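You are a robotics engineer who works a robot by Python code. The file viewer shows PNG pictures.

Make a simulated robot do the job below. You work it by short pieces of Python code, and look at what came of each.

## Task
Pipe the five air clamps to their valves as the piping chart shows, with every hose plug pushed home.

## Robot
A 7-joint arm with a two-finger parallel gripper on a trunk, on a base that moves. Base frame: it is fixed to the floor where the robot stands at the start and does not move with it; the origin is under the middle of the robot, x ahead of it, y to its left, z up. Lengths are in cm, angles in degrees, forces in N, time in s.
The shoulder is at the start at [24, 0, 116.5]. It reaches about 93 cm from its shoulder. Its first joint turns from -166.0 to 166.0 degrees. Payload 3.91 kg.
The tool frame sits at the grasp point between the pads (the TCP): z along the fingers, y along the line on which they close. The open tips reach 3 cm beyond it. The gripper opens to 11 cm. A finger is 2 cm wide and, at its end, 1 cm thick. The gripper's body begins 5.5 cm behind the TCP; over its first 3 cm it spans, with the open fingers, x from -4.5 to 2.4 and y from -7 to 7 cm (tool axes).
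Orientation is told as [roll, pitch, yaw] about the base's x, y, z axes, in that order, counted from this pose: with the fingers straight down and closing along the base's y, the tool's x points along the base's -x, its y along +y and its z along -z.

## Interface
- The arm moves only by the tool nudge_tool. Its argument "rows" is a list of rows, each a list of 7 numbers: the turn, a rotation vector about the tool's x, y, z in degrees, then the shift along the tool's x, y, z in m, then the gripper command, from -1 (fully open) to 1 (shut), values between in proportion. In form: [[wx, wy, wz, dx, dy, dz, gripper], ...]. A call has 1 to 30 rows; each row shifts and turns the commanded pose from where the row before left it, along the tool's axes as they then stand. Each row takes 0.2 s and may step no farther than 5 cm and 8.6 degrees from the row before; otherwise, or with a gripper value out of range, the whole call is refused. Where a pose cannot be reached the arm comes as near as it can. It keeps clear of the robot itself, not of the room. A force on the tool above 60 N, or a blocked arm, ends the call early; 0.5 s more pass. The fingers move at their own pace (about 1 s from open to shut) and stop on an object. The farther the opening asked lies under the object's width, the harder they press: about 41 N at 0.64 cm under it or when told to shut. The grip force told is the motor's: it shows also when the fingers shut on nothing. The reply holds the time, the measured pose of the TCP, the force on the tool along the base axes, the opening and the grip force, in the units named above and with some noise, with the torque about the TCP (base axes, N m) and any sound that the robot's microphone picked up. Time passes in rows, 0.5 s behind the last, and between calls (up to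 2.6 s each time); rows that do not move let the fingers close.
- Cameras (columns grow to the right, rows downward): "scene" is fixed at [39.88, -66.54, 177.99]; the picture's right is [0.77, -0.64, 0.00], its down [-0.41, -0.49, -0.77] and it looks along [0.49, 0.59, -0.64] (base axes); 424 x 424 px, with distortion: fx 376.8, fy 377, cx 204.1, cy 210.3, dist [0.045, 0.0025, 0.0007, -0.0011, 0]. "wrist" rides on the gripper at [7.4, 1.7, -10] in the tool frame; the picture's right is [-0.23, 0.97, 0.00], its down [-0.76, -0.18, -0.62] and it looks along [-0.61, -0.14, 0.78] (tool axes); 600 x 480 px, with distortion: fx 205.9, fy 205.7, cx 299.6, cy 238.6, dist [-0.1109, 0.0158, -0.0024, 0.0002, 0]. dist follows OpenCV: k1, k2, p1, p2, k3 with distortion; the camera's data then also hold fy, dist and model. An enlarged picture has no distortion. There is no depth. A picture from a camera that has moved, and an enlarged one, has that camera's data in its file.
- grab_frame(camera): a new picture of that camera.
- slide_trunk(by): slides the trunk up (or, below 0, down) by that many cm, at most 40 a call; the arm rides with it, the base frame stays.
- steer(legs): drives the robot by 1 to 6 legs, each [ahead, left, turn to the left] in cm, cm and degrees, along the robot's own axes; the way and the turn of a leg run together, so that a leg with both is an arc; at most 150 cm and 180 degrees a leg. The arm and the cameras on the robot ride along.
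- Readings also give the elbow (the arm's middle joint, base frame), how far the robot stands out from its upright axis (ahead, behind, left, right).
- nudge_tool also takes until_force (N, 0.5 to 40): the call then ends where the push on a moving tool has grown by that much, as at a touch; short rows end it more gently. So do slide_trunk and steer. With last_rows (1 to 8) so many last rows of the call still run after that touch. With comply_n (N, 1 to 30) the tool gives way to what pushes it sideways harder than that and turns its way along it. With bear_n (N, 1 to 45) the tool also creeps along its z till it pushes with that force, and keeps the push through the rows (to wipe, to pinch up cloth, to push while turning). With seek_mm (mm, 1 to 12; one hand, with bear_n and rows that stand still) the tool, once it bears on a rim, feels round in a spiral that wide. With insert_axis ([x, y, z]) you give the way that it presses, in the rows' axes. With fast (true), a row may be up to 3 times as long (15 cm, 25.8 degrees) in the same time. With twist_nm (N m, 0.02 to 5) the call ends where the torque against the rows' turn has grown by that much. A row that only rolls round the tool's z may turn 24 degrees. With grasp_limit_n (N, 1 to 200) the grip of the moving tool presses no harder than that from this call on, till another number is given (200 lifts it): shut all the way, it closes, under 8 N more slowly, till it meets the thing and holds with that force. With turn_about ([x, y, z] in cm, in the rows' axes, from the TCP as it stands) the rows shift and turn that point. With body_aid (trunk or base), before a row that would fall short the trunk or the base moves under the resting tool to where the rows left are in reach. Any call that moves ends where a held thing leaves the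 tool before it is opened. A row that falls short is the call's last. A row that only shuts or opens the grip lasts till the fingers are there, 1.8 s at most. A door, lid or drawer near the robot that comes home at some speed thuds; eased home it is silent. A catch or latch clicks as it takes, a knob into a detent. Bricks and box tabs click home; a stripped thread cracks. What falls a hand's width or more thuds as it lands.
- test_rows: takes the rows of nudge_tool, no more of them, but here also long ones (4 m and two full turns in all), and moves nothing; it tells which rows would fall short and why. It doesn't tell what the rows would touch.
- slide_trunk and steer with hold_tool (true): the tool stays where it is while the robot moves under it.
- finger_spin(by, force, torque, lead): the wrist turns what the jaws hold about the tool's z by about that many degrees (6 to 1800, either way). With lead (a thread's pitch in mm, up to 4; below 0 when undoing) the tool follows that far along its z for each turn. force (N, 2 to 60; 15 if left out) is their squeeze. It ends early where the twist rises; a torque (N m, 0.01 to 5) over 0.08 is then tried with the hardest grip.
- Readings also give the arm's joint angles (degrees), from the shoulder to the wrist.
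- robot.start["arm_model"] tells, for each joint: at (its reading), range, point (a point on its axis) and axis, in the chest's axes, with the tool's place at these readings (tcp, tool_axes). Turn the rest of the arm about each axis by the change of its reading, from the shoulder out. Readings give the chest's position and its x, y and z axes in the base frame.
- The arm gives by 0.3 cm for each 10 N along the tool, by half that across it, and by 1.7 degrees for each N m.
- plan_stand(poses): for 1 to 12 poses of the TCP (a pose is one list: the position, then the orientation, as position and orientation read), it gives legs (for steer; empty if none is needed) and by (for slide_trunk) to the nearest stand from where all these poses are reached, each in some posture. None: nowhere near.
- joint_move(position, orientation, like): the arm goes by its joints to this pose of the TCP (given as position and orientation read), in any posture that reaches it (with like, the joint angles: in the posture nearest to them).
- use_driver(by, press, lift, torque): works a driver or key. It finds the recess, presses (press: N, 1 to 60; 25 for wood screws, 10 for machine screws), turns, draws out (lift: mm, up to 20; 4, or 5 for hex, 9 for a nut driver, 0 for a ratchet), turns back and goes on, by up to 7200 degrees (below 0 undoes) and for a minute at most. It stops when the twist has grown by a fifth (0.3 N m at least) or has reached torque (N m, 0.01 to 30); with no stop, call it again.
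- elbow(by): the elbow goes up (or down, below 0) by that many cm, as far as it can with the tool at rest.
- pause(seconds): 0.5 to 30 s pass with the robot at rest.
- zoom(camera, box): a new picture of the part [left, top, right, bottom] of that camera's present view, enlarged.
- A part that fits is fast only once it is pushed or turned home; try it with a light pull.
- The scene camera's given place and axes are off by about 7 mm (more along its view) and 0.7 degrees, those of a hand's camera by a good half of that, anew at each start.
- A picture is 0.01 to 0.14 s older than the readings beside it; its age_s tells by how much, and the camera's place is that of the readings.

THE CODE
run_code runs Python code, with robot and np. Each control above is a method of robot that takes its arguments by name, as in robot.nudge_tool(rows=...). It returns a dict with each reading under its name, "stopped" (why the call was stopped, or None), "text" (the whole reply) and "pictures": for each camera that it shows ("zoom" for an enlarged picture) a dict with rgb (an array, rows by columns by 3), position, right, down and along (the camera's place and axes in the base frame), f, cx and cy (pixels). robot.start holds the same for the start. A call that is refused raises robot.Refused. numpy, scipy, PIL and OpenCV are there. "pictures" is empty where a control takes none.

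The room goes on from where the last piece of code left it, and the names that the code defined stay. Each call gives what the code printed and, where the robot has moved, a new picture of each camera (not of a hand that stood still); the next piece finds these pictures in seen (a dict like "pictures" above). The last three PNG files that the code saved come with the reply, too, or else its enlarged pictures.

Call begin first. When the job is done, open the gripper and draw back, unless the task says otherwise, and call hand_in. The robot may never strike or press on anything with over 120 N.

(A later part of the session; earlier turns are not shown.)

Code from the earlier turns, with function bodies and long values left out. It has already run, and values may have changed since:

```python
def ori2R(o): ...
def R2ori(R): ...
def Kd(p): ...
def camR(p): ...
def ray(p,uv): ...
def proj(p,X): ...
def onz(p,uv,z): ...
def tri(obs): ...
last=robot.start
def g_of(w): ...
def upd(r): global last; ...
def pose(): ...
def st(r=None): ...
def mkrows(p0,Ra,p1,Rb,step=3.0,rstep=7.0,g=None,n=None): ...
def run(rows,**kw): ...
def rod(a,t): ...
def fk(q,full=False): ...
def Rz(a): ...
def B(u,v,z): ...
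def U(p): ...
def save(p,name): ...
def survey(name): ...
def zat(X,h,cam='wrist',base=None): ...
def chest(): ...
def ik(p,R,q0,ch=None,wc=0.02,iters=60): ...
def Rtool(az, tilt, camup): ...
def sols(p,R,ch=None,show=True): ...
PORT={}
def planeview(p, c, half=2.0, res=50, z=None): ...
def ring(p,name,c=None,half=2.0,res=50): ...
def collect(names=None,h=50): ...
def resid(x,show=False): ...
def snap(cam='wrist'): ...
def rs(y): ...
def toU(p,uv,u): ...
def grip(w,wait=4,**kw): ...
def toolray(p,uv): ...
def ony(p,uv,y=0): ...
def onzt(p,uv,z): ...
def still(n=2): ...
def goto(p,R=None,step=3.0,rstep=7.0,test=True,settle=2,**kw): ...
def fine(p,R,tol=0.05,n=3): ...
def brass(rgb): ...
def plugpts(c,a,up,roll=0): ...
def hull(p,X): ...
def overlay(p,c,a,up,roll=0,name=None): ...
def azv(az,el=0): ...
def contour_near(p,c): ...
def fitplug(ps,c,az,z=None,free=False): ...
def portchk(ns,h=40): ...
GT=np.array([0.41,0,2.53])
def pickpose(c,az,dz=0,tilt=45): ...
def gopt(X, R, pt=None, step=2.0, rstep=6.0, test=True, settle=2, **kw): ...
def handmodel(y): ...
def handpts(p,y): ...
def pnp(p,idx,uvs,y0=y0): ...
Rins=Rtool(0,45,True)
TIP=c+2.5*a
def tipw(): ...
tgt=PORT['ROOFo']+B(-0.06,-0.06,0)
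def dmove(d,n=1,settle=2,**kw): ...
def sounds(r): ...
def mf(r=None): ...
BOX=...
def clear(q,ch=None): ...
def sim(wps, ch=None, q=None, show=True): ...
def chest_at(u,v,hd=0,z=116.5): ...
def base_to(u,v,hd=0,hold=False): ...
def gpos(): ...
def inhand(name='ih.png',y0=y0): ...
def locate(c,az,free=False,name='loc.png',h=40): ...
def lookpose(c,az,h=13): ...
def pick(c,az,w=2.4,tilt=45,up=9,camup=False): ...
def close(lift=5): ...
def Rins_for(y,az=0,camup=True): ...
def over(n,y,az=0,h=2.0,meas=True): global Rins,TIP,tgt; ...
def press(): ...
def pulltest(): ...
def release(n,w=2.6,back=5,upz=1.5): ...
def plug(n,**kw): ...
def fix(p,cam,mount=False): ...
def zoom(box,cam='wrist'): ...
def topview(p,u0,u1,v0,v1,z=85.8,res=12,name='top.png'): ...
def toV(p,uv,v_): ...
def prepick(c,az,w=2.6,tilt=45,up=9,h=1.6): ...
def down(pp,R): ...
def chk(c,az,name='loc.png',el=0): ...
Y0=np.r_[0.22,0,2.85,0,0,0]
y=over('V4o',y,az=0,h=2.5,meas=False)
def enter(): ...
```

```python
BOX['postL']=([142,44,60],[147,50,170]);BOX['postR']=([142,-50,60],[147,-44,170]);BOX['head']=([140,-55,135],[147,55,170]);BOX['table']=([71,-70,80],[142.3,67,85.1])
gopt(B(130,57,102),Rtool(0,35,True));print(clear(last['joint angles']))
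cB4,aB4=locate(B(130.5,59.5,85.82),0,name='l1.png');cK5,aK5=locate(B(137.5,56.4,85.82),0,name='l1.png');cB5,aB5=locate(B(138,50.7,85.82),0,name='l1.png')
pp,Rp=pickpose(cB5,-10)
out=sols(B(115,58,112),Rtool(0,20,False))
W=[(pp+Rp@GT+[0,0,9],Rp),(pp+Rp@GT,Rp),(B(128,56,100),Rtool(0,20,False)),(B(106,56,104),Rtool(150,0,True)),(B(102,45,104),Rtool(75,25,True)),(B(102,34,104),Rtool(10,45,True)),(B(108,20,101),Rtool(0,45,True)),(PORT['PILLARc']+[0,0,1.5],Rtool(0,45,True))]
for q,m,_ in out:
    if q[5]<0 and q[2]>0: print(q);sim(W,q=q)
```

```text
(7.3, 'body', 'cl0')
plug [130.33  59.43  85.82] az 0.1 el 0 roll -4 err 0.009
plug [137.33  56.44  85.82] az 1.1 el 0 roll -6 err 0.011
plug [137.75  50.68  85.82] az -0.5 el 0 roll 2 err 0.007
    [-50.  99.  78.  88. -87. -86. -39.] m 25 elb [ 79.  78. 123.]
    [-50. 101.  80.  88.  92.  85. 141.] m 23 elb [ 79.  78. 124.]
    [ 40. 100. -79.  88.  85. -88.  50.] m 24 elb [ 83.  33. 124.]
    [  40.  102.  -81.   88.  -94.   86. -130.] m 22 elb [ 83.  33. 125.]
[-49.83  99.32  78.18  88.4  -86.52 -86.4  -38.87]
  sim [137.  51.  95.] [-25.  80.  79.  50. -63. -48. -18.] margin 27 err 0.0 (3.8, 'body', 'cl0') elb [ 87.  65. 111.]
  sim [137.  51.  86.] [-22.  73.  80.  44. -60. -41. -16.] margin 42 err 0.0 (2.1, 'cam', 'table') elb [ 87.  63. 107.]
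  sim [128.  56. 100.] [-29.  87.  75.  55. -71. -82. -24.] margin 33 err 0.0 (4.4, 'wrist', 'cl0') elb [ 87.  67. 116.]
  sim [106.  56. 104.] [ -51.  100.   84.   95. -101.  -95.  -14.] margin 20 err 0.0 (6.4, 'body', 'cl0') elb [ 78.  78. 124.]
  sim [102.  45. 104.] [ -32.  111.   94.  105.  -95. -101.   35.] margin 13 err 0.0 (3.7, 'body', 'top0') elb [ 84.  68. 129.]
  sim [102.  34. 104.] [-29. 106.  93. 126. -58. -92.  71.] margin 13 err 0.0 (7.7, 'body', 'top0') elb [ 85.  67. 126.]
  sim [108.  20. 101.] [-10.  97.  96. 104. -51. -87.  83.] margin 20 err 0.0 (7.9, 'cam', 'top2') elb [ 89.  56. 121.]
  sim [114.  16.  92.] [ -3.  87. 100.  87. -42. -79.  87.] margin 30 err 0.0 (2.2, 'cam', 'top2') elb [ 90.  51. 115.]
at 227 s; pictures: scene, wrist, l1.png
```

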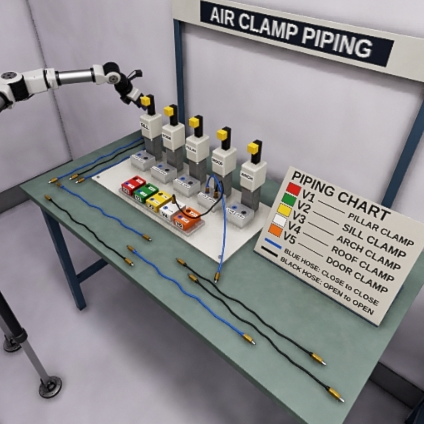

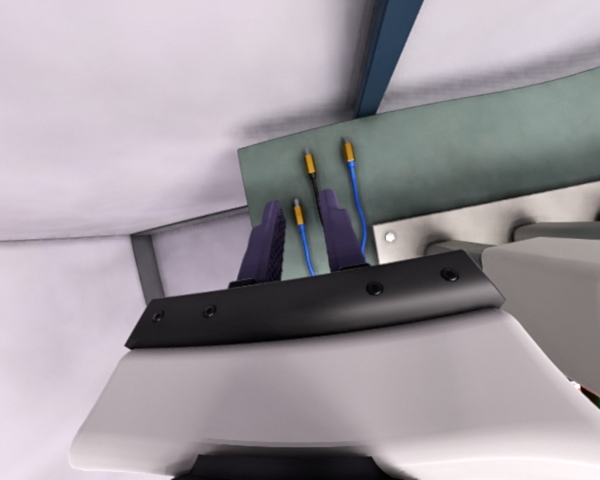

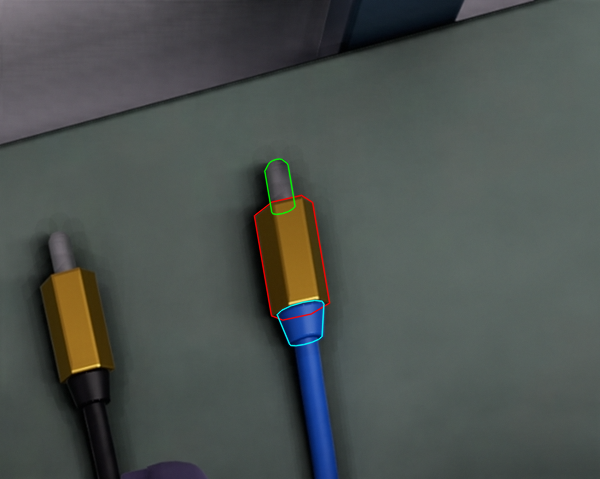

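```python
def jm(p,R,like):
    q,e,m,_=ik(p,R,like);print('jm',np.round(q),round(e,2))
    upd(robot.joint_move(position=np.array(p).tolist(),orientation=R2ori(R).tolist(),like=q.tolist()));st()
gopt(B(98,60,114),Rtool(0,20,True))
jm(B(98,62,116),Rtool(0,20,False),[-60,100,78,110,-87,-86,-39])
gopt(B(126,58,104),Rtool(-5,35,False));print(clear(last['joint angles']))
pp,Rp=prepick(cB5,-9,w=2.7,up=7)
p=chk(cB5,aB5)
```

```text
jm [-75. 102.  67. 119. -98. -89. -46.] 0.0
t 235.8 p [88.36, 75.02, 116.11] o [-0.2, -19.7, 7.8] F [-0.2, -0.1, 0.0] M [-0.02, 0.02, -0.03] w 2.65 ff 0.1 q [-73.9, 99.8, 65.8, 118.7, -96.1, -92.3, -46.5] stop None
(9.3, 'body', 'cl0')
pre [-0.32  0.25  0.07] [-22.8, 76.6, 84.6, 45.7, -62.6, -41.4, -20.3] (3.7, 'wrist', 'cl0')
at 245 s; pictures: scene, wrist, loc.png
```

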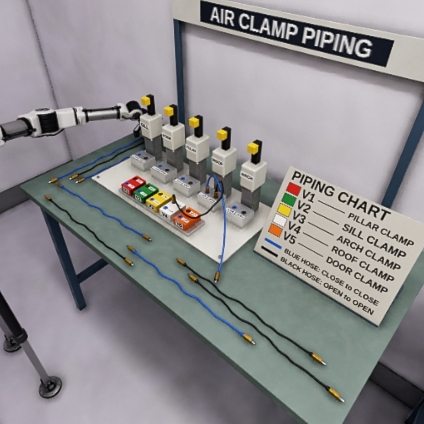

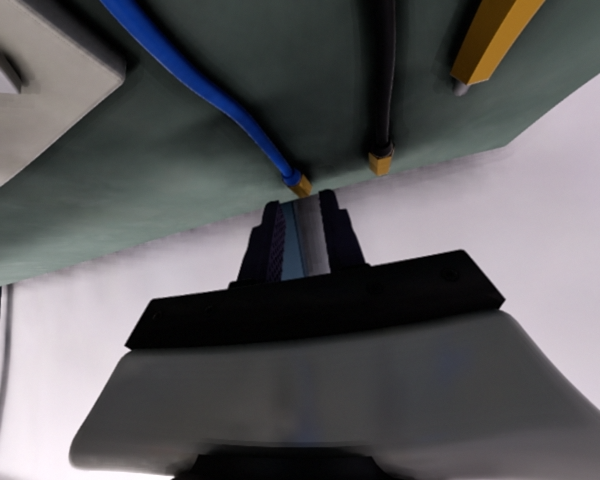

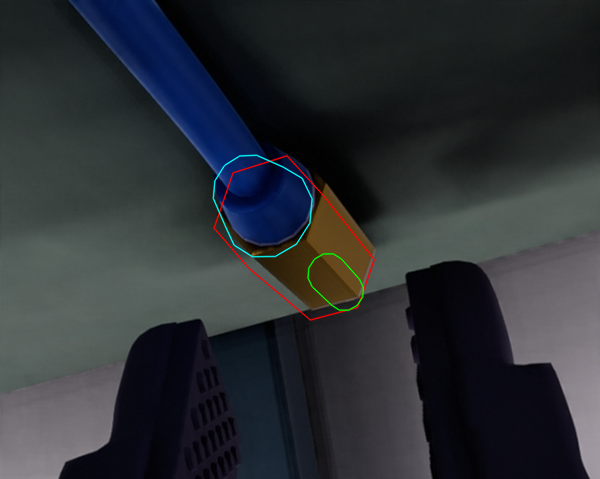

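```python
down(pp,Rp);close(6)
gopt(B(128,57,101),Rtool(0,20,False))
y=inhand(y0=Y0)
gopt(B(108,57,105),Rtool(150,0,True));st()
gopt(B(101,47,104),Rtool(75,25,True));st()
```

```text
down [-0.09  0.23 -0.06] touch [-0.13 -0.48  0.02]
w 1.33 [0.26 0.14 0.33] []
w 1.33 [-0.33 -0.32 -0.32] []
inhand [ 0.13 -0.    2.9   1.05 -0.06 -0.87] tip [-1.61 -0.    4.7 ] cost 0.29
t 256.3 p [99.37, 71.29, 107.68] o [-0.3, 0.2, -21.8] F [-0.6, -0.2, 0.4] M [-0.04, -0.04, 0.0] w 1.33 ff 41.9 q [-48.3, 96.2, 79.2, 88.9, -96.5, -101.1, -11.4] stop None
    ['mean force: [-0.46, -0.15, -0.37]', "joints allow a turn about the tool's z of: [180.0, -170.0]"]
t 259.6 p [93.23, 59.37, 105.97] o [-0.3, 25.4, -97.4] F [0.0, 0.0, 0.2] M [-0.07, -0.01, 0.03] w 1.33 ff 40.5 q [-35.4, 108.2, 91.2, 108.2, -92.6, -104.3, 35.3] stop None
    ['mean force: [0.01, -0.16, -0.58]', "joints allow a turn about the tool's z of: [130.0, -210.0]"]
at 260 s; pictures: scene, wrist, ih.png
```

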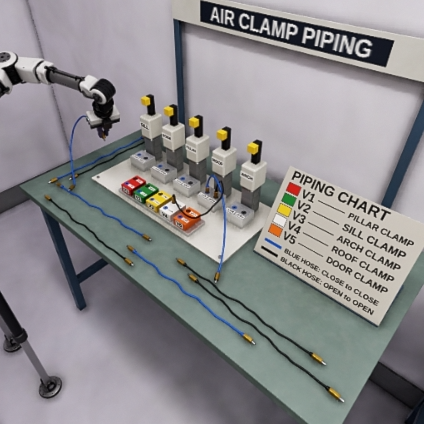

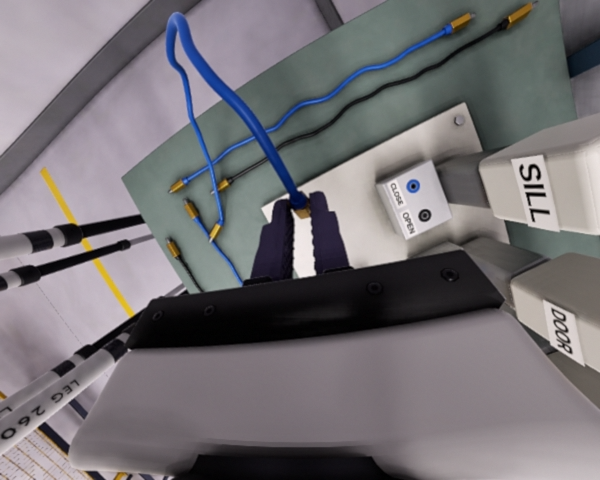

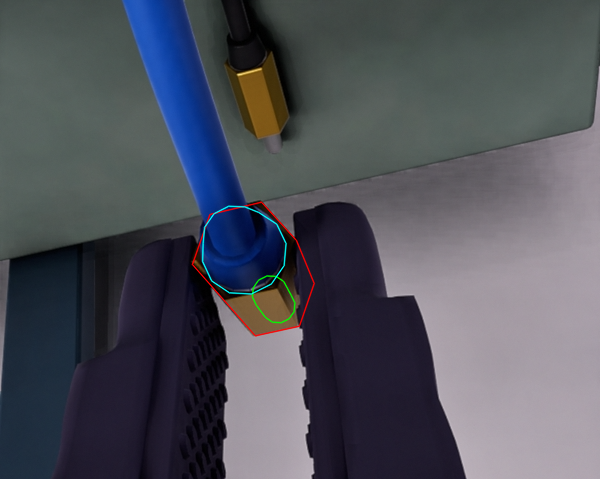

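```python
gopt(B(101,35,103),Rtool(10,45,True))
y=inhand(y0=Y0)
gopt(B(108,20,99),Rtool(0,45,True))
y=over('PILLARc',y,az=0,h=2.5,meas=False)
```

```text
inhand [ 0.16  0.01  2.85  0.25  0.35 -1.45] tip [-1.6   0.02  4.62] cost 0.05
over PILLARc [0.05 0.07 2.5 ] [ 0.69 -0.52 -0.77] [-1.5, 98.5, 105.2, 88.1, -52.8, -75.4, 84.2] (2.3, 'cam', 'top2')
at 267 s; pictures: scene, wrist, ih.png
```

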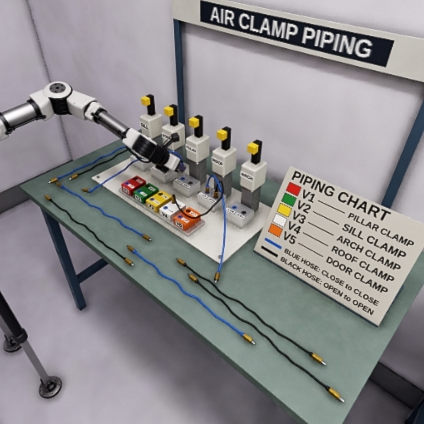

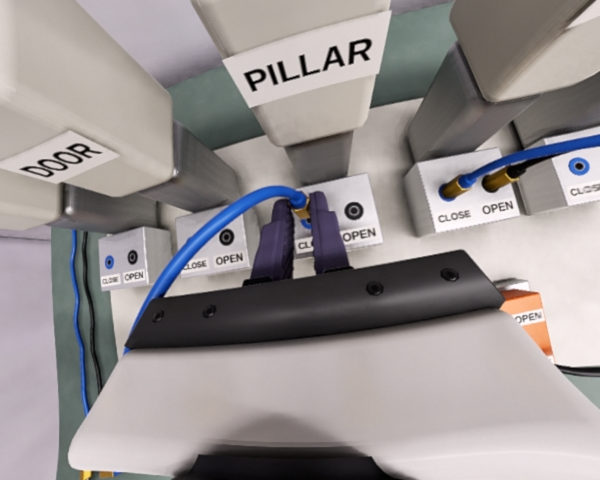

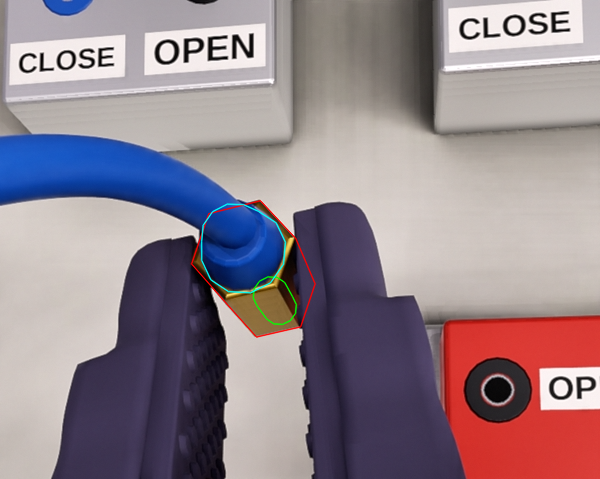

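```python
if plug('PILLARc'):
    gopt(B(101,30,109),Rtool(10,35,True))
    gopt(B(100,50,110),Rtool(90,10,True))
    gopt(B(108,58,108),Rtool(0,15,False))
    gopt(B(134,57,100),Rtool(0,0,False));print(clear(last['joint angles']))
    cK5,aK5=locate(cK5,aK5)
```

```text
enter from [0.03 0.04 0.54] to [ 0.09  0.03 -0.32] [ 0.59 -2.3  -0.43] []
NOT IN HOLE
at 273 s; pictures: scene, wrist, ih.png
```

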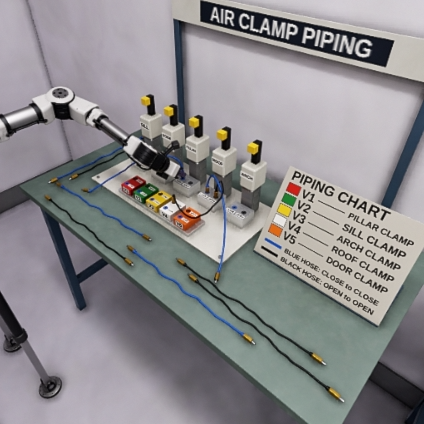

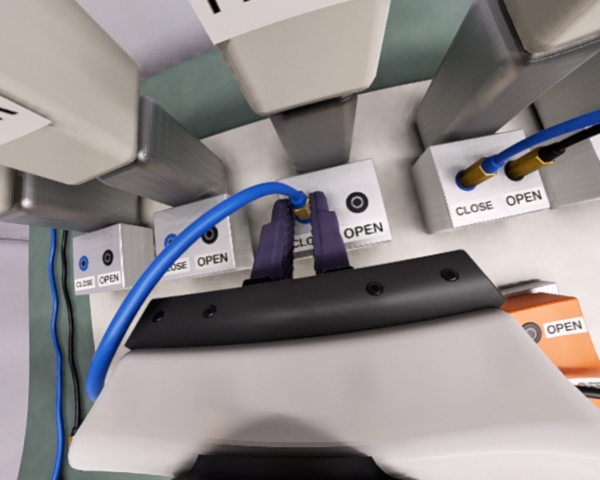

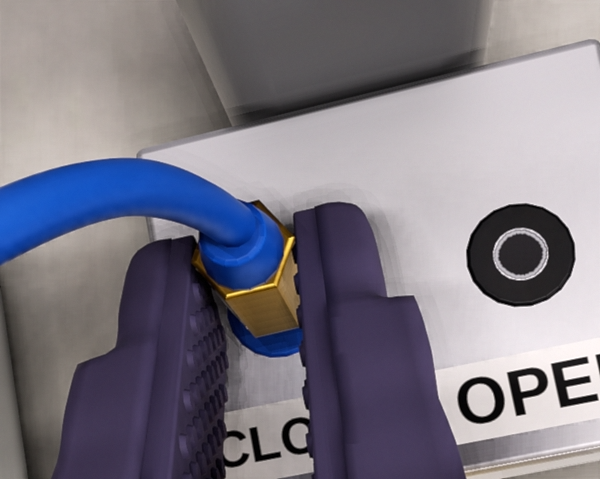

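```python
def enter():
    goto(tgt+[0,0,0.5]-Rins@TIP,Rins);fine(tgt+[0,0,0.5]-Rins@TIP,Rins,tol=0.06);e0=U(tipw()-tgt)
    p0,Ra=pose();r=run(mkrows(p0,Ra,p0+[0,0,-2.0],Ra,step=0.1),until_force=5);run(still(3))
    d=U(tipw()-tgt);print('enter from',e0,'to',d,U(mf()),sounds(r))
    for i in range(6):
        if U(tipw()-tgt)[2]<-0.42 or mf()[2]>6:break
        f=mf();dmove([np.clip(f[0]*0.025,-.08,.08),np.clip(f[1]*0.025,-.08,.08),-0.12],settle=3)
    return U(tipw()-tgt)[2]<-0.38
if press() and pulltest():
    release('PILLARc')
    gopt(B(101,30,109),Rtool(10,35,True))
    gopt(B(100,50,110),Rtool(90,10,True))
    gopt(B(108,58,108),Rtool(0,15,False))
    gopt(B(134,57,100),Rtool(0,0,False));print(clear(last['joint angles']))
    cK5,aK5=locate(cK5,aK5)
```

```text
SOUND ['heard: snap']
press [(-0.34, 4.2), (-0.56, 5.0), (-0.63, 8.5), (-0.74, 11.6), (-0.75, 12.8), (-1.15, 9.6)] [ 0.1  -0.32  9.55]
seat -1.22 at 11.0 pull [-0.94  0.9  -7.66] rise -0.02 [] OK
released PILLARc [-0.14  0.35  0.11] []
Traceback (most recent call last):
  File "code52", line 15, in <module>
    gopt(B(134,57,100),Rtool(0,0,False));print(clear(last['joint angles']))
    ~~~~^^^^^^^^^^^^^^^^^^^^^^^^^^^^^^^^
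  File "code24", line 14, in gopt
    if not t.startswith('every row'): raise RuntimeError(t)
                                      ^^^^^^^^^^^^^^^^^^^^^
RuntimeError: would fall short: row 11, 12, 13, 14 (row 11: the arm is stretched; short by 2.0 cm and 1.0 degrees; no clear posture reaches the last pose from here; it does with the base 20.0 cm ahead and 0.0 to the left; with body_aid the robot looks for a place from which the rows are in reach)
at 298 s; pictures: scene, wrist, rel.png
```

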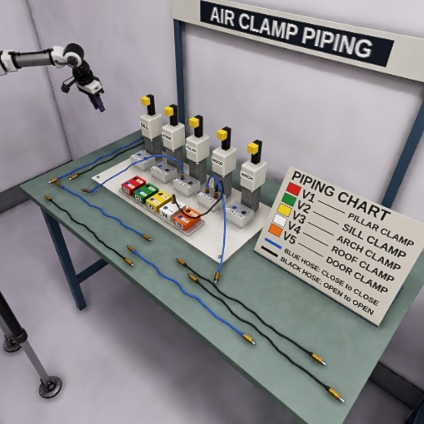

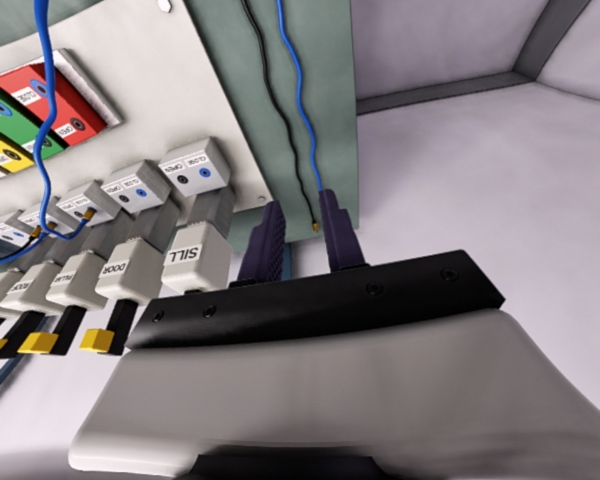

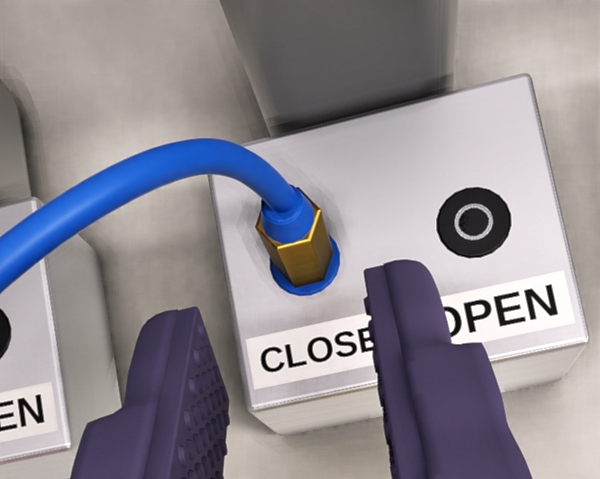

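```python
gopt(B(126,58,104),Rtool(0,35,False))
pp,Rp=prepick(cK5,0,w=2.6,up=7)
p=chk(cK5,aK5)
```

```text
pre [ 0.56 -0.01 -0.3 ] [-27.1, 80.8, 95.5, 48.5, -63.0, -39.2, -34.6] (3.8, 'cam', 'table')
at 306 s; pictures: scene, wrist, loc.png
```

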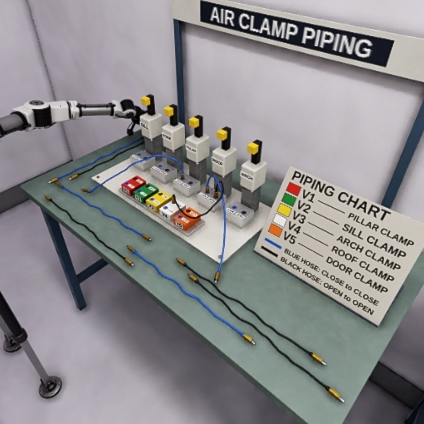

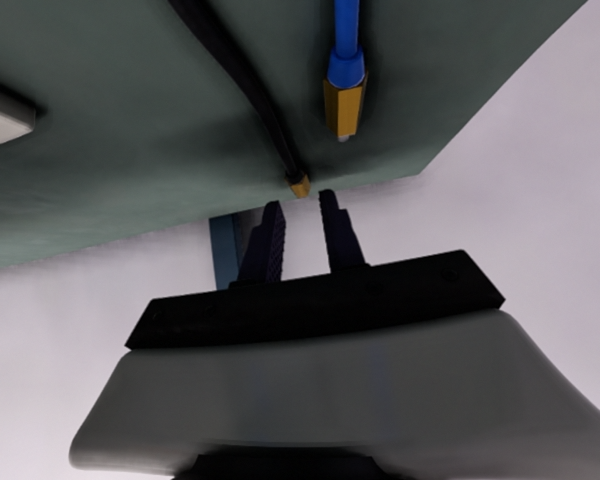

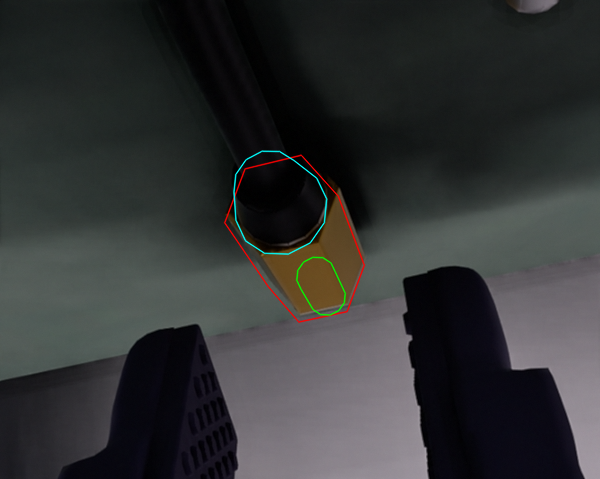

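```python
down(pp,Rp);close(6)
gopt(B(128,57,101),Rtool(0,20,False))
gopt(B(110,55,105),Rtool(150,0,True))
gopt(B(103,46,105),Rtool(75,25,True))
gopt(B(103,36,105),Rtool(10,45,True))
y=inhand(y0=Y0)
gopt(B(106,14,105),Rtool(0,45,True))
gopt(B(109,12,99),Rtool(0,45,True))
y=over('PILLARo',y,az=0,h=2.5,meas=False)
```

```text
down [-0.16  0.15 -0.1 ] touch [-0.05 -0.02  0.47]
w 1.33 [0.07 0.41 0.05] []
w 1.33 [-0.38 -0.11 -0.27] []
inhand [ 0.22  0.    2.8   0.1   0.14 -1.23] tip [-1.54  0.01  4.58] cost 0.16
over PILLARo [0.05 0.04 2.54] [ 0.6  -0.55 -0.6 ] [4.6, 95.0, 103.1, 80.5, -51.3, -76.9, 86.0] (2.7, 'cam', 'top2')
at 329 s; pictures: scene, wrist, ih.png
```

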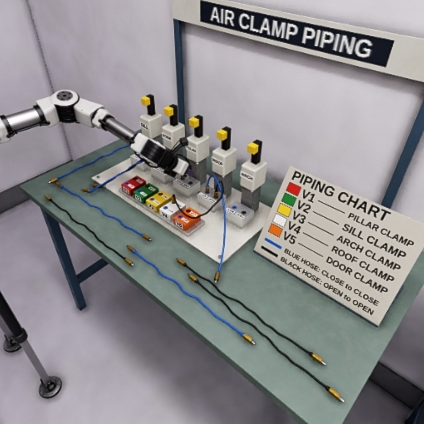

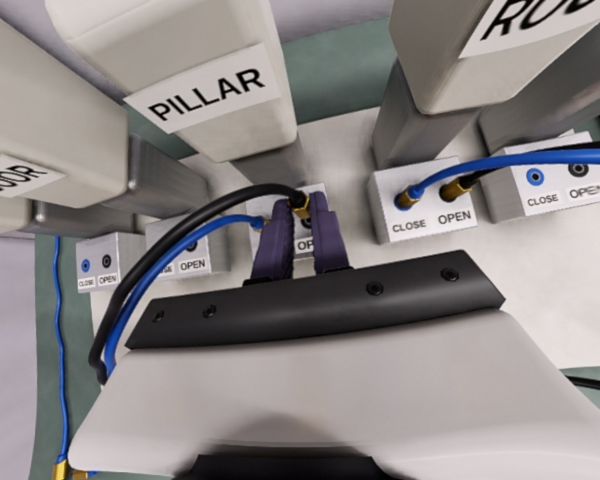

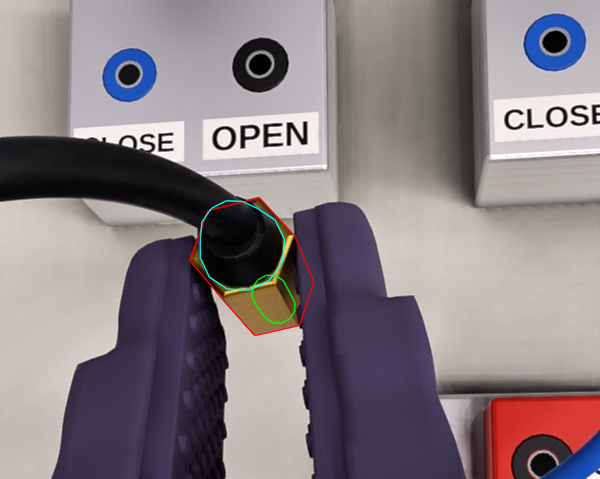

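```python
if plug('PILLARo',w=2.4):
    gopt(B(100,20,110),Rtool(10,35,True))
    gopt(B(90,42,108),Rtool(30,20,True));st()
    topview(zoom([100,0,500,280]),72,118,10,68)
    save(zat(B(98,35,90),60,'scene'),'s.png')
```

```text
enter from [-0.07  0.02  0.51] to [-0.07  0.07 -0.07] [ 1.2  -0.8  -0.82] []
SOUND ['heard: snap']
press [(-0.69, 6.6), (-0.72, 8.5), (-0.74, 11.6), (-0.78, 12.8), (-1.12, 10.3)] [ 0.82  0.42 10.32]
seat -1.27 at 11.47 pull [-1.11  0.23 -5.39] rise -0.07 [] OK
released PILLARo [-0.19 -0.03 -0.03] []
t 364.4 p [82.25, 53.37, 110.47] o [-0.3, 20.2, -141.9] F [0.5, 0.2, -0.4] M [-0.02, -0.01, 0.0] w 2.44 ff 0.2 q [-43.4, 108.3, 73.4, 132.7, -97.4, -99.9, 60.0] stop None
    ['mean force: [0.17, 0.24, -0.03]', "joints allow a turn about the tool's z of: [110.0, -230.0]"]
at 364 s; pictures: scene, wrist, rel.png, top.png, s.png
```

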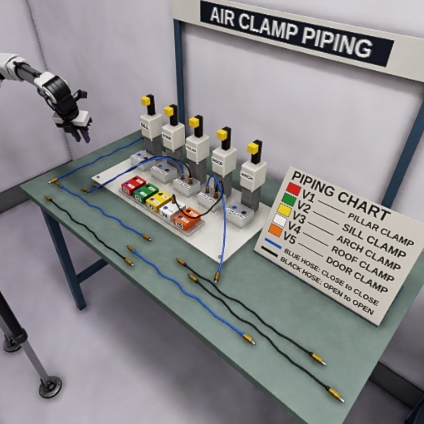

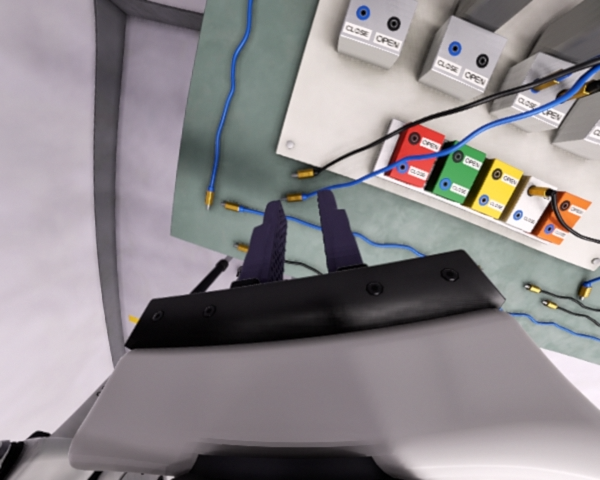

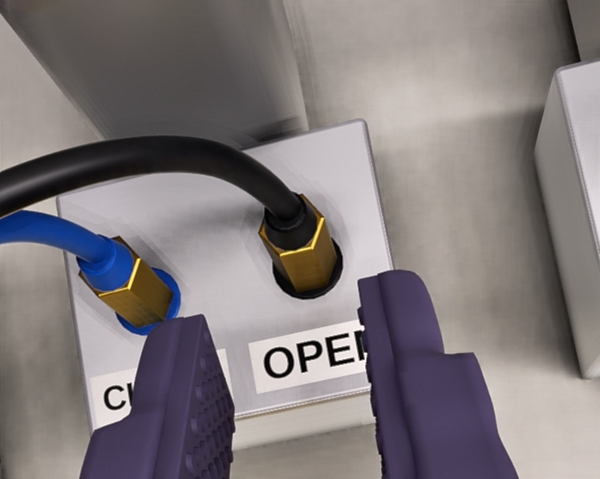

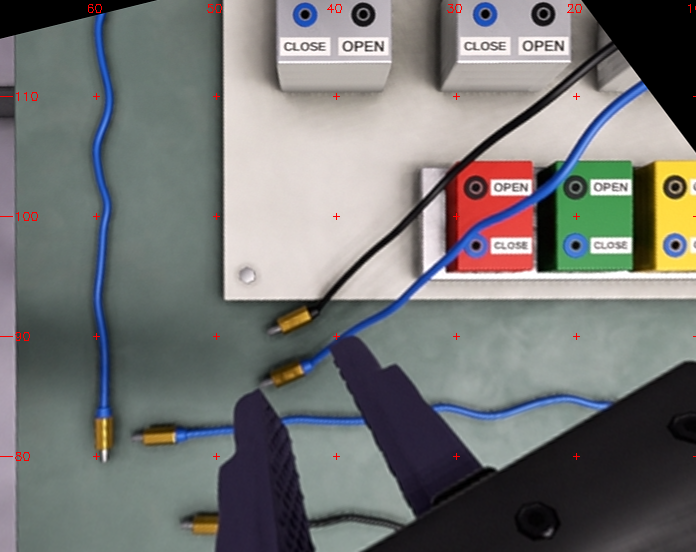

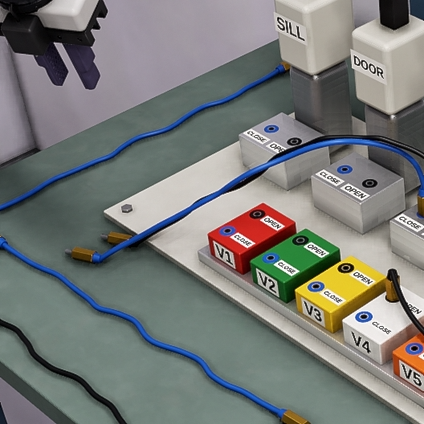

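```python
gopt(B(92,45,112),Rtool(0,20,True))
base_to(19,36)
jm(B(84,40,116),Rtool(-45,10,True),[-62,105,68,118,70,92,-20])
c=B(74.35,50.6,85.82)
gopt(*lookpose(c,90));c,az=locate(c,90)
pp,Rp=pickpose(c,az)
sim([(pp+Rp@GT+[0,0,9],Rp),(pp+Rp@GT,Rp),(B(76,44,100),Rtool(90,20,False)),(B(82,36,104),Rtool(-90,45,True)),(B(100,25,106),Rtool(-20,45,True)),(B(110,25,102),Rtool(0,45,True)),(PORT['DOORo']+[0,0,1.5],Rtool(0,45,True))]);
```

```text
base [19.21 36.12] 1.4
jm [-70. 105.  67. 117.  67.  92.  -7.] 0.0
t 373.9 p [77.63, 51.34, 115.99] o [0.0, 10.0, 142.8] F [0.1, 0.0, -0.2] M [0.0, 0.0, 0.03] w 2.44 ff 0.1 q [-70.0, 105.3, 67.5, 117.5, 66.7, 91.9, -6.6] stop None
plug [74.15 50.47 85.82] az 89.9 el 0 roll 10 err 0.007
  sim [74. 50. 95.] [-58. 113. 110. 140.  99. 104.  12.] margin 6 err 0.0 (11.1, 'cam', 'table') elb [ 64.  64. 129.]
  sim [74. 50. 86.] [-50. 105. 125. 135. 110.  99.   5.] margin 8 err 0.0 (2.1, 'cam', 'table') elb [ 68.  62. 124.]
  sim [ 76.  44. 100.] [-69. 109.  87. 137.  83.  97.  24.] margin 8 err 0.0 (6.3, 'cam', 'table') elb [ 58.  67. 128.]
  sim [ 82.  36. 104.] [-80.  80.  79. 120.  58.  76.  52.] margin 13 err 0.0 (21.1, 'body', 'table') elb [ 52.  71. 111.]
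  sim [100.  25. 106.] [-51.  96.  84. 120. 118.  63. -56.] margin 21 err 0.0 (16.5, 'body', 'top1') elb [ 68.  63. 120.]
  sim [110.  25. 102.] [-36.  94.  91. 101. 128.  70. -71.] margin 30 err 0.0 (6.1, 'cam', 'top1') elb [ 74.  56. 119.]
  sim [113.  25.  92.] [-32.  89. 101.  91. 135.  60. -74.] margin 29 err 0.0 (2.8, 'cam', 'top1') elb [ 75.  53. 115.]
at 377 s; pictures: scene, wrist, loc.png
```

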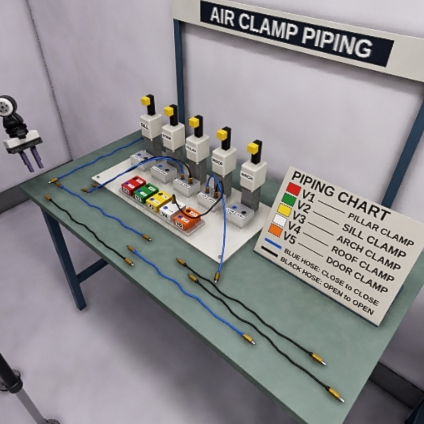

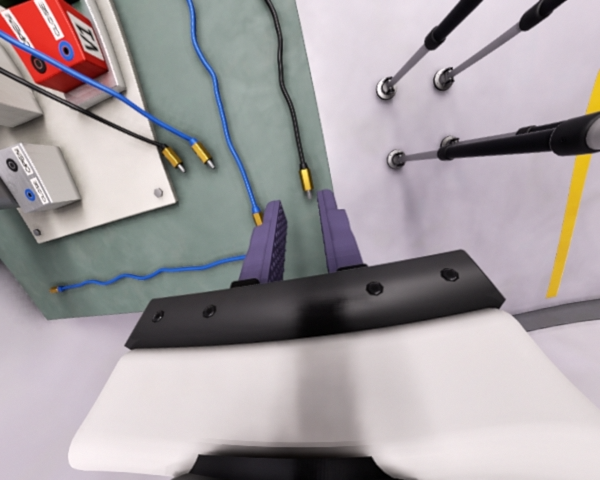

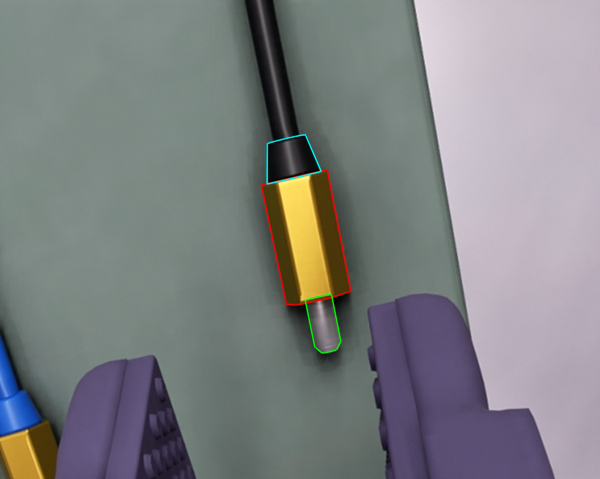

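```python
pp,Rp=pick(c,az);close(6)
gopt(B(78,45,100),Rtool(90,20,False))
gopt(B(84,38,105),Rtool(-90,45,True))
y=inhand(y0=Y0)
gopt(B(101,27,106),Rtool(-25,45,True))
gopt(B(112,25.5,103),Rtool(-15,45,True));print(clear(last['joint angles']))
y=over('DOORo',y,az=-15,h=3,meas=False)
save(zat(B(104,22,92),55,'scene'),'s.png')
```

```text
down [0.05 0.09 0.01] touch [-0.    0.07 -0.02]
w 1.33 [-0.02  0.17 -0.45] []
w 1.33 [-0.3  -0.55  0.17] []
inhand [ 0.2   0.01  2.78  0.29  0.16 -0.51] tip [-1.56  0.01  4.56] cost 0.15
(4.5, 'cam', 'top1')
over DOORo [-0.02  0.1   3.2 ] [ 0.14  0.06 -0.26] [-37.6, 90.1, 96.0, 92.8, 125.0, 52.2, -52.9] (2.8, 'cam', 'top1')
at 402 s; pictures: scene, wrist, ih.png, s.png
```

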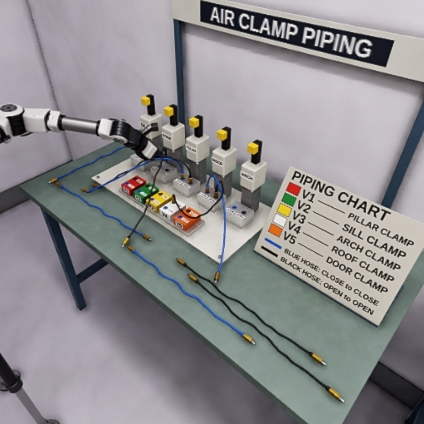

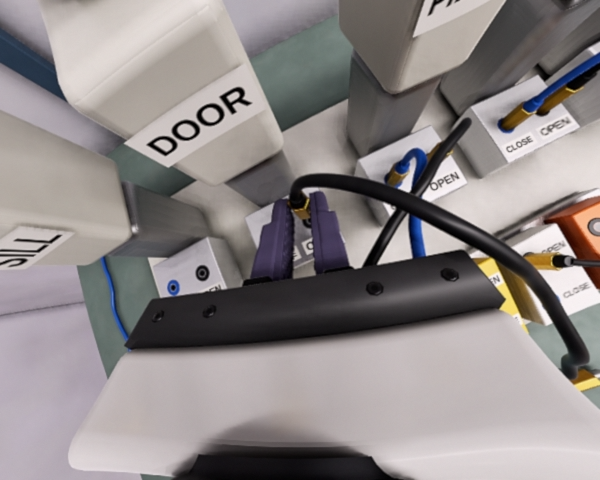

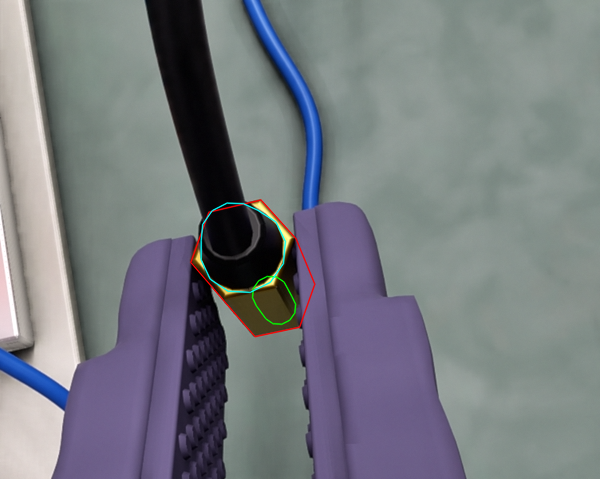

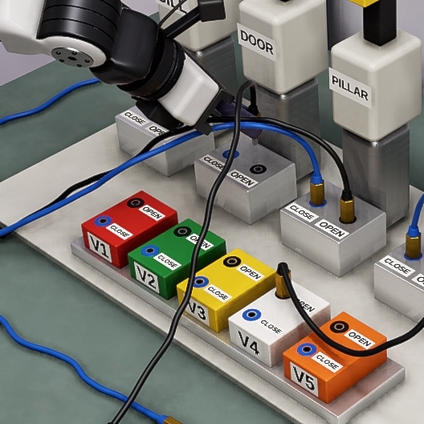

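```python
if plug('DOORo',w=2.4,upz=2.5):
    gopt(B(100,26,110),Rtool(-10,35,True))
    gopt(B(86,10,106),Rtool(0,20,True));st()
    topview(zoom([100,0,500,280]),72,112,-15,35)
    save(zat(B(95,15,90),55,'scene'),'s.png')
```

```text
enter from [-0.1   0.03  0.6 ] to [-0.   -0.02 -0.25] [0.77 2.08 0.15] []
SOUND ['heard: snap']
press [(-0.52, 6.9), (-0.56, 8.9), (-0.63, 12.0), (-1.1, 11.5)] [-0.25 -0.13 11.5 ]
seat -1.14 at 9.98 pull [-1.39  0.33 -5.26] rise 0.03 [] OK
released DOORo [-0.25  0.15 -0.07] []
t 430.1 p [82.49, 21.58, 108.35] o [0.2, 20.1, -171.5] F [0.6, 0.2, 1.6] M [0.02, 0.03, -0.01] w 2.42 ff 0.0 q [-20.7, 107.7, 84.7, 114.5, 91.7, 88.6, -94.2] stop None
    ['mean force: [0.09, 0.01, -0.13]', "joints allow a turn about the tool's z of: [260.0, -80.0]"]
at 430 s; pictures: scene, wrist, rel.png, top.png, s.png
```

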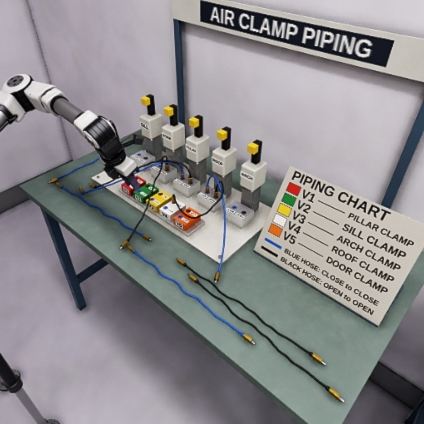

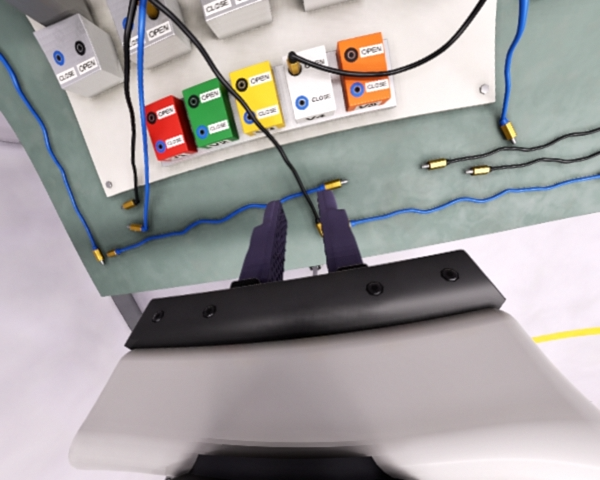

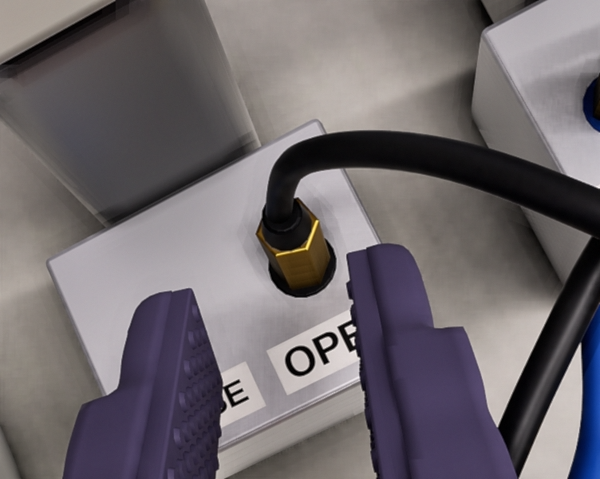

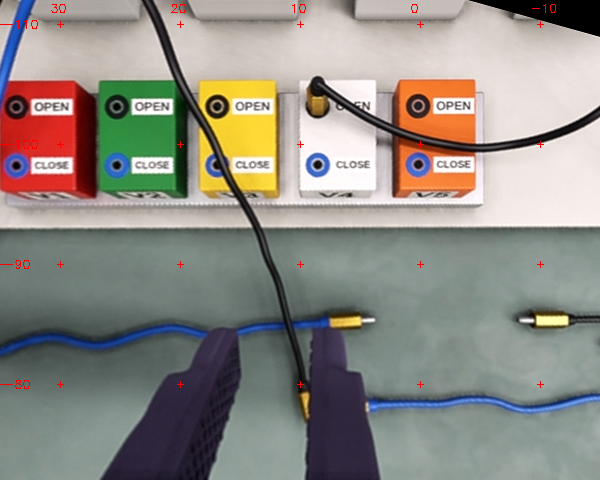

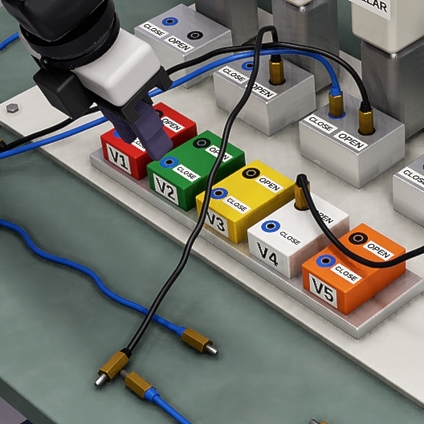

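```python
base_to(19,22)
c=B(78,9.3,85.82)
gopt(*lookpose(c,-167));c,az=locate(c,-167,h=55)
topview(zoom([220,100,400,250]),72,90,-2,18,res=28)
```

```text
base [18.81 22.53] 1.1
plug [78.22  9.2  85.82] az -165.4 el 0 roll 7 err 0.01
at 435 s; pictures: scene, wrist, loc.png, top.png
```

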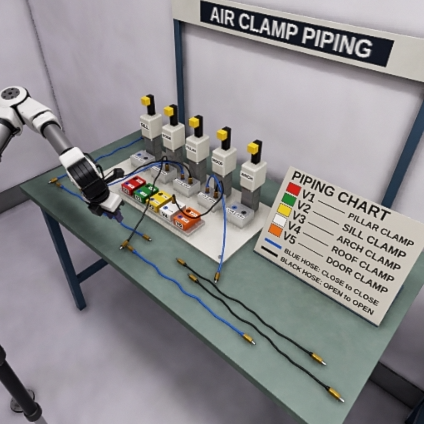

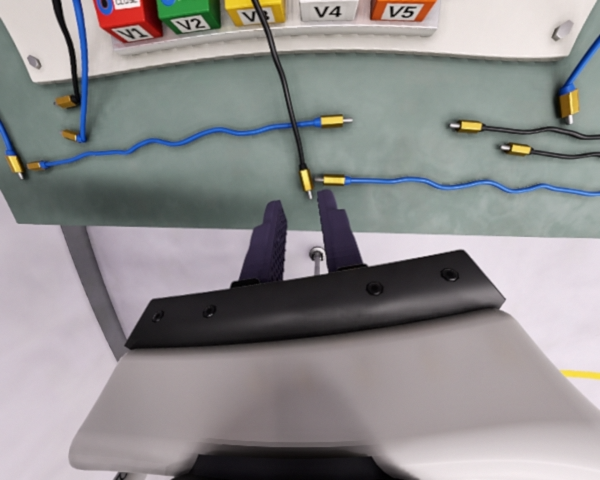

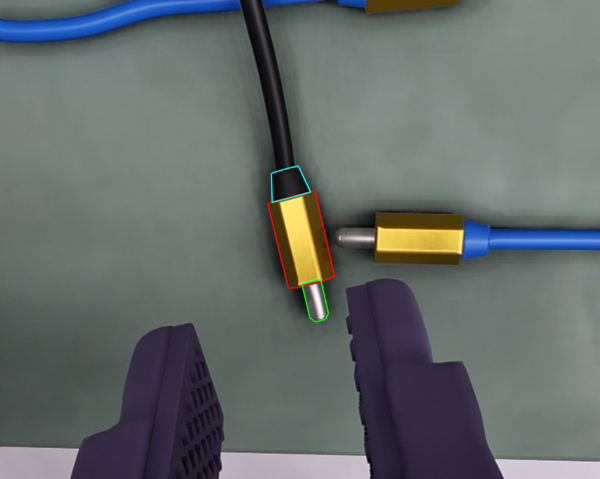

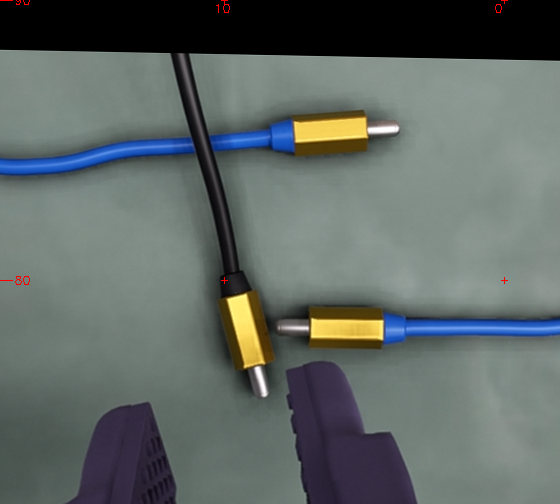

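```python
def drag(pt,az,to,w=2.6,wc=1.1,z=85.3,tilt=0):
    R=Rtool(az,tilt,True);E=np.array([0,0,3.0])
    if abs(last['width']-w)>0.15: grip(w,2)
    gopt(B(*pt,z+6),R,E);p0,Ra=pose()
    r=run(mkrows(p0,Ra,B(*pt,z+.15)-R@E,R,step=0.5),until_force=3);print('at',U(pose()[0]+R@E),r['stopped'] is not None)
    if wc: grip(wc,2)
    gopt(B(*to,z+.2),R,E,step=0.8);print(U(mf()))
    if wc: grip(w,2)
    goto(pose()[0]+[0,0,6])
drag((81.4,9.9),8,(81.2,15.2))
c=B(79.5,13,85.82)
gopt(*lookpose(c,-150));c,az=locate(c,-125,h=55)
```

```text
at [81.41  9.83 85.56] False
[-0.1  -0.11  0.18]
plug [79.5  12.7  85.82] az -99.4 el 0 roll 8 err 0.01
at 447 s; pictures: scene, wrist, loc.png
```

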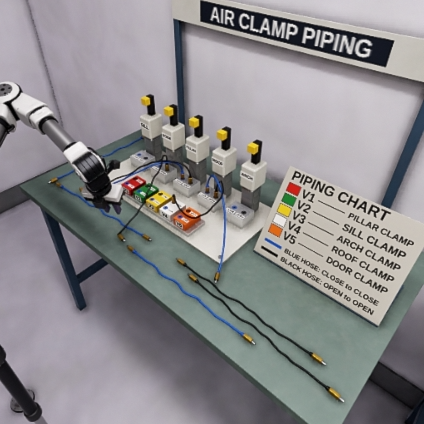

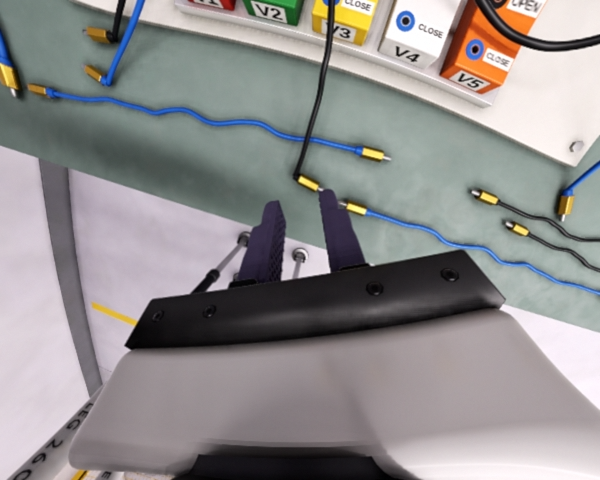

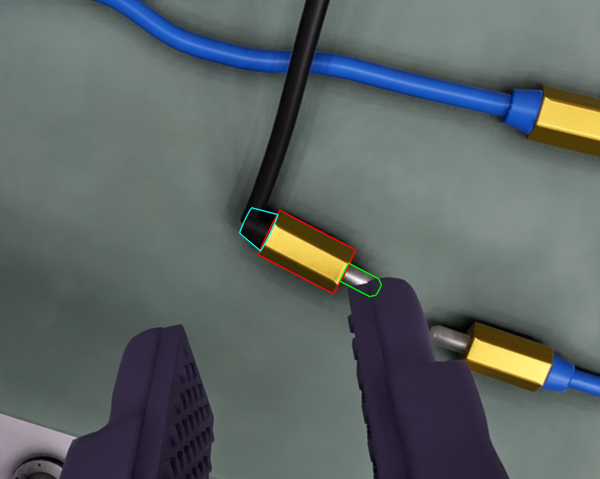

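```python
pp,Rp=prepick(c,az,w=2.4);down(pp,Rp);close(6)
gopt(B(82,10,99),Rtool(az,15,False))
gopt(B(86,5,100),Rtool(30,45,True))
y=inhand(y0=Y0)
gopt(B(92,1.3,98),Rtool(0,45,True));st()
za=zat(PORT['V5o']+B(-2,0,0),45);save(za,'w.png');zs=zat(PORT['V5o'],35,'scene');save(zs,'s.png')
```

```text
pre [-0.32  0.47 -0.15] [-71.8, 69.4, 99.3, 121.2, 76.1, 65.4, -122.6] (4.0, 'cam', 'table')
down [0.07 0.02 0.02] touch [-0.06 -0.34  0.51]
w 1.34 [-0.14 -0.55  1.49] []
w 1.34 [ 0.   -0.26 -0.06] []
inhand [ 0.3  -0.01  2.97 -0.01  0.26 -0.49] tip [-1.46  0.    4.73] cost 0.15
t 467.5 p [88.9, 14.02, 99.56] o [-0.3, 44.7, -172.0] F [0.1, 0.2, 0.2] M [-0.06, 0.02, -0.01] w 1.34 ff 41.5 q [-24.8, 107.3, 104.2, 125.5, 128.9, 79.4, -109.4] stop None
    ['mean force: [-0.05, 0.12, -0.42]', "joints allow a turn about the tool's z of: [290.0, -100.0]"]
at 468 s; pictures: scene, wrist, ih.png, w.png, s.png
```

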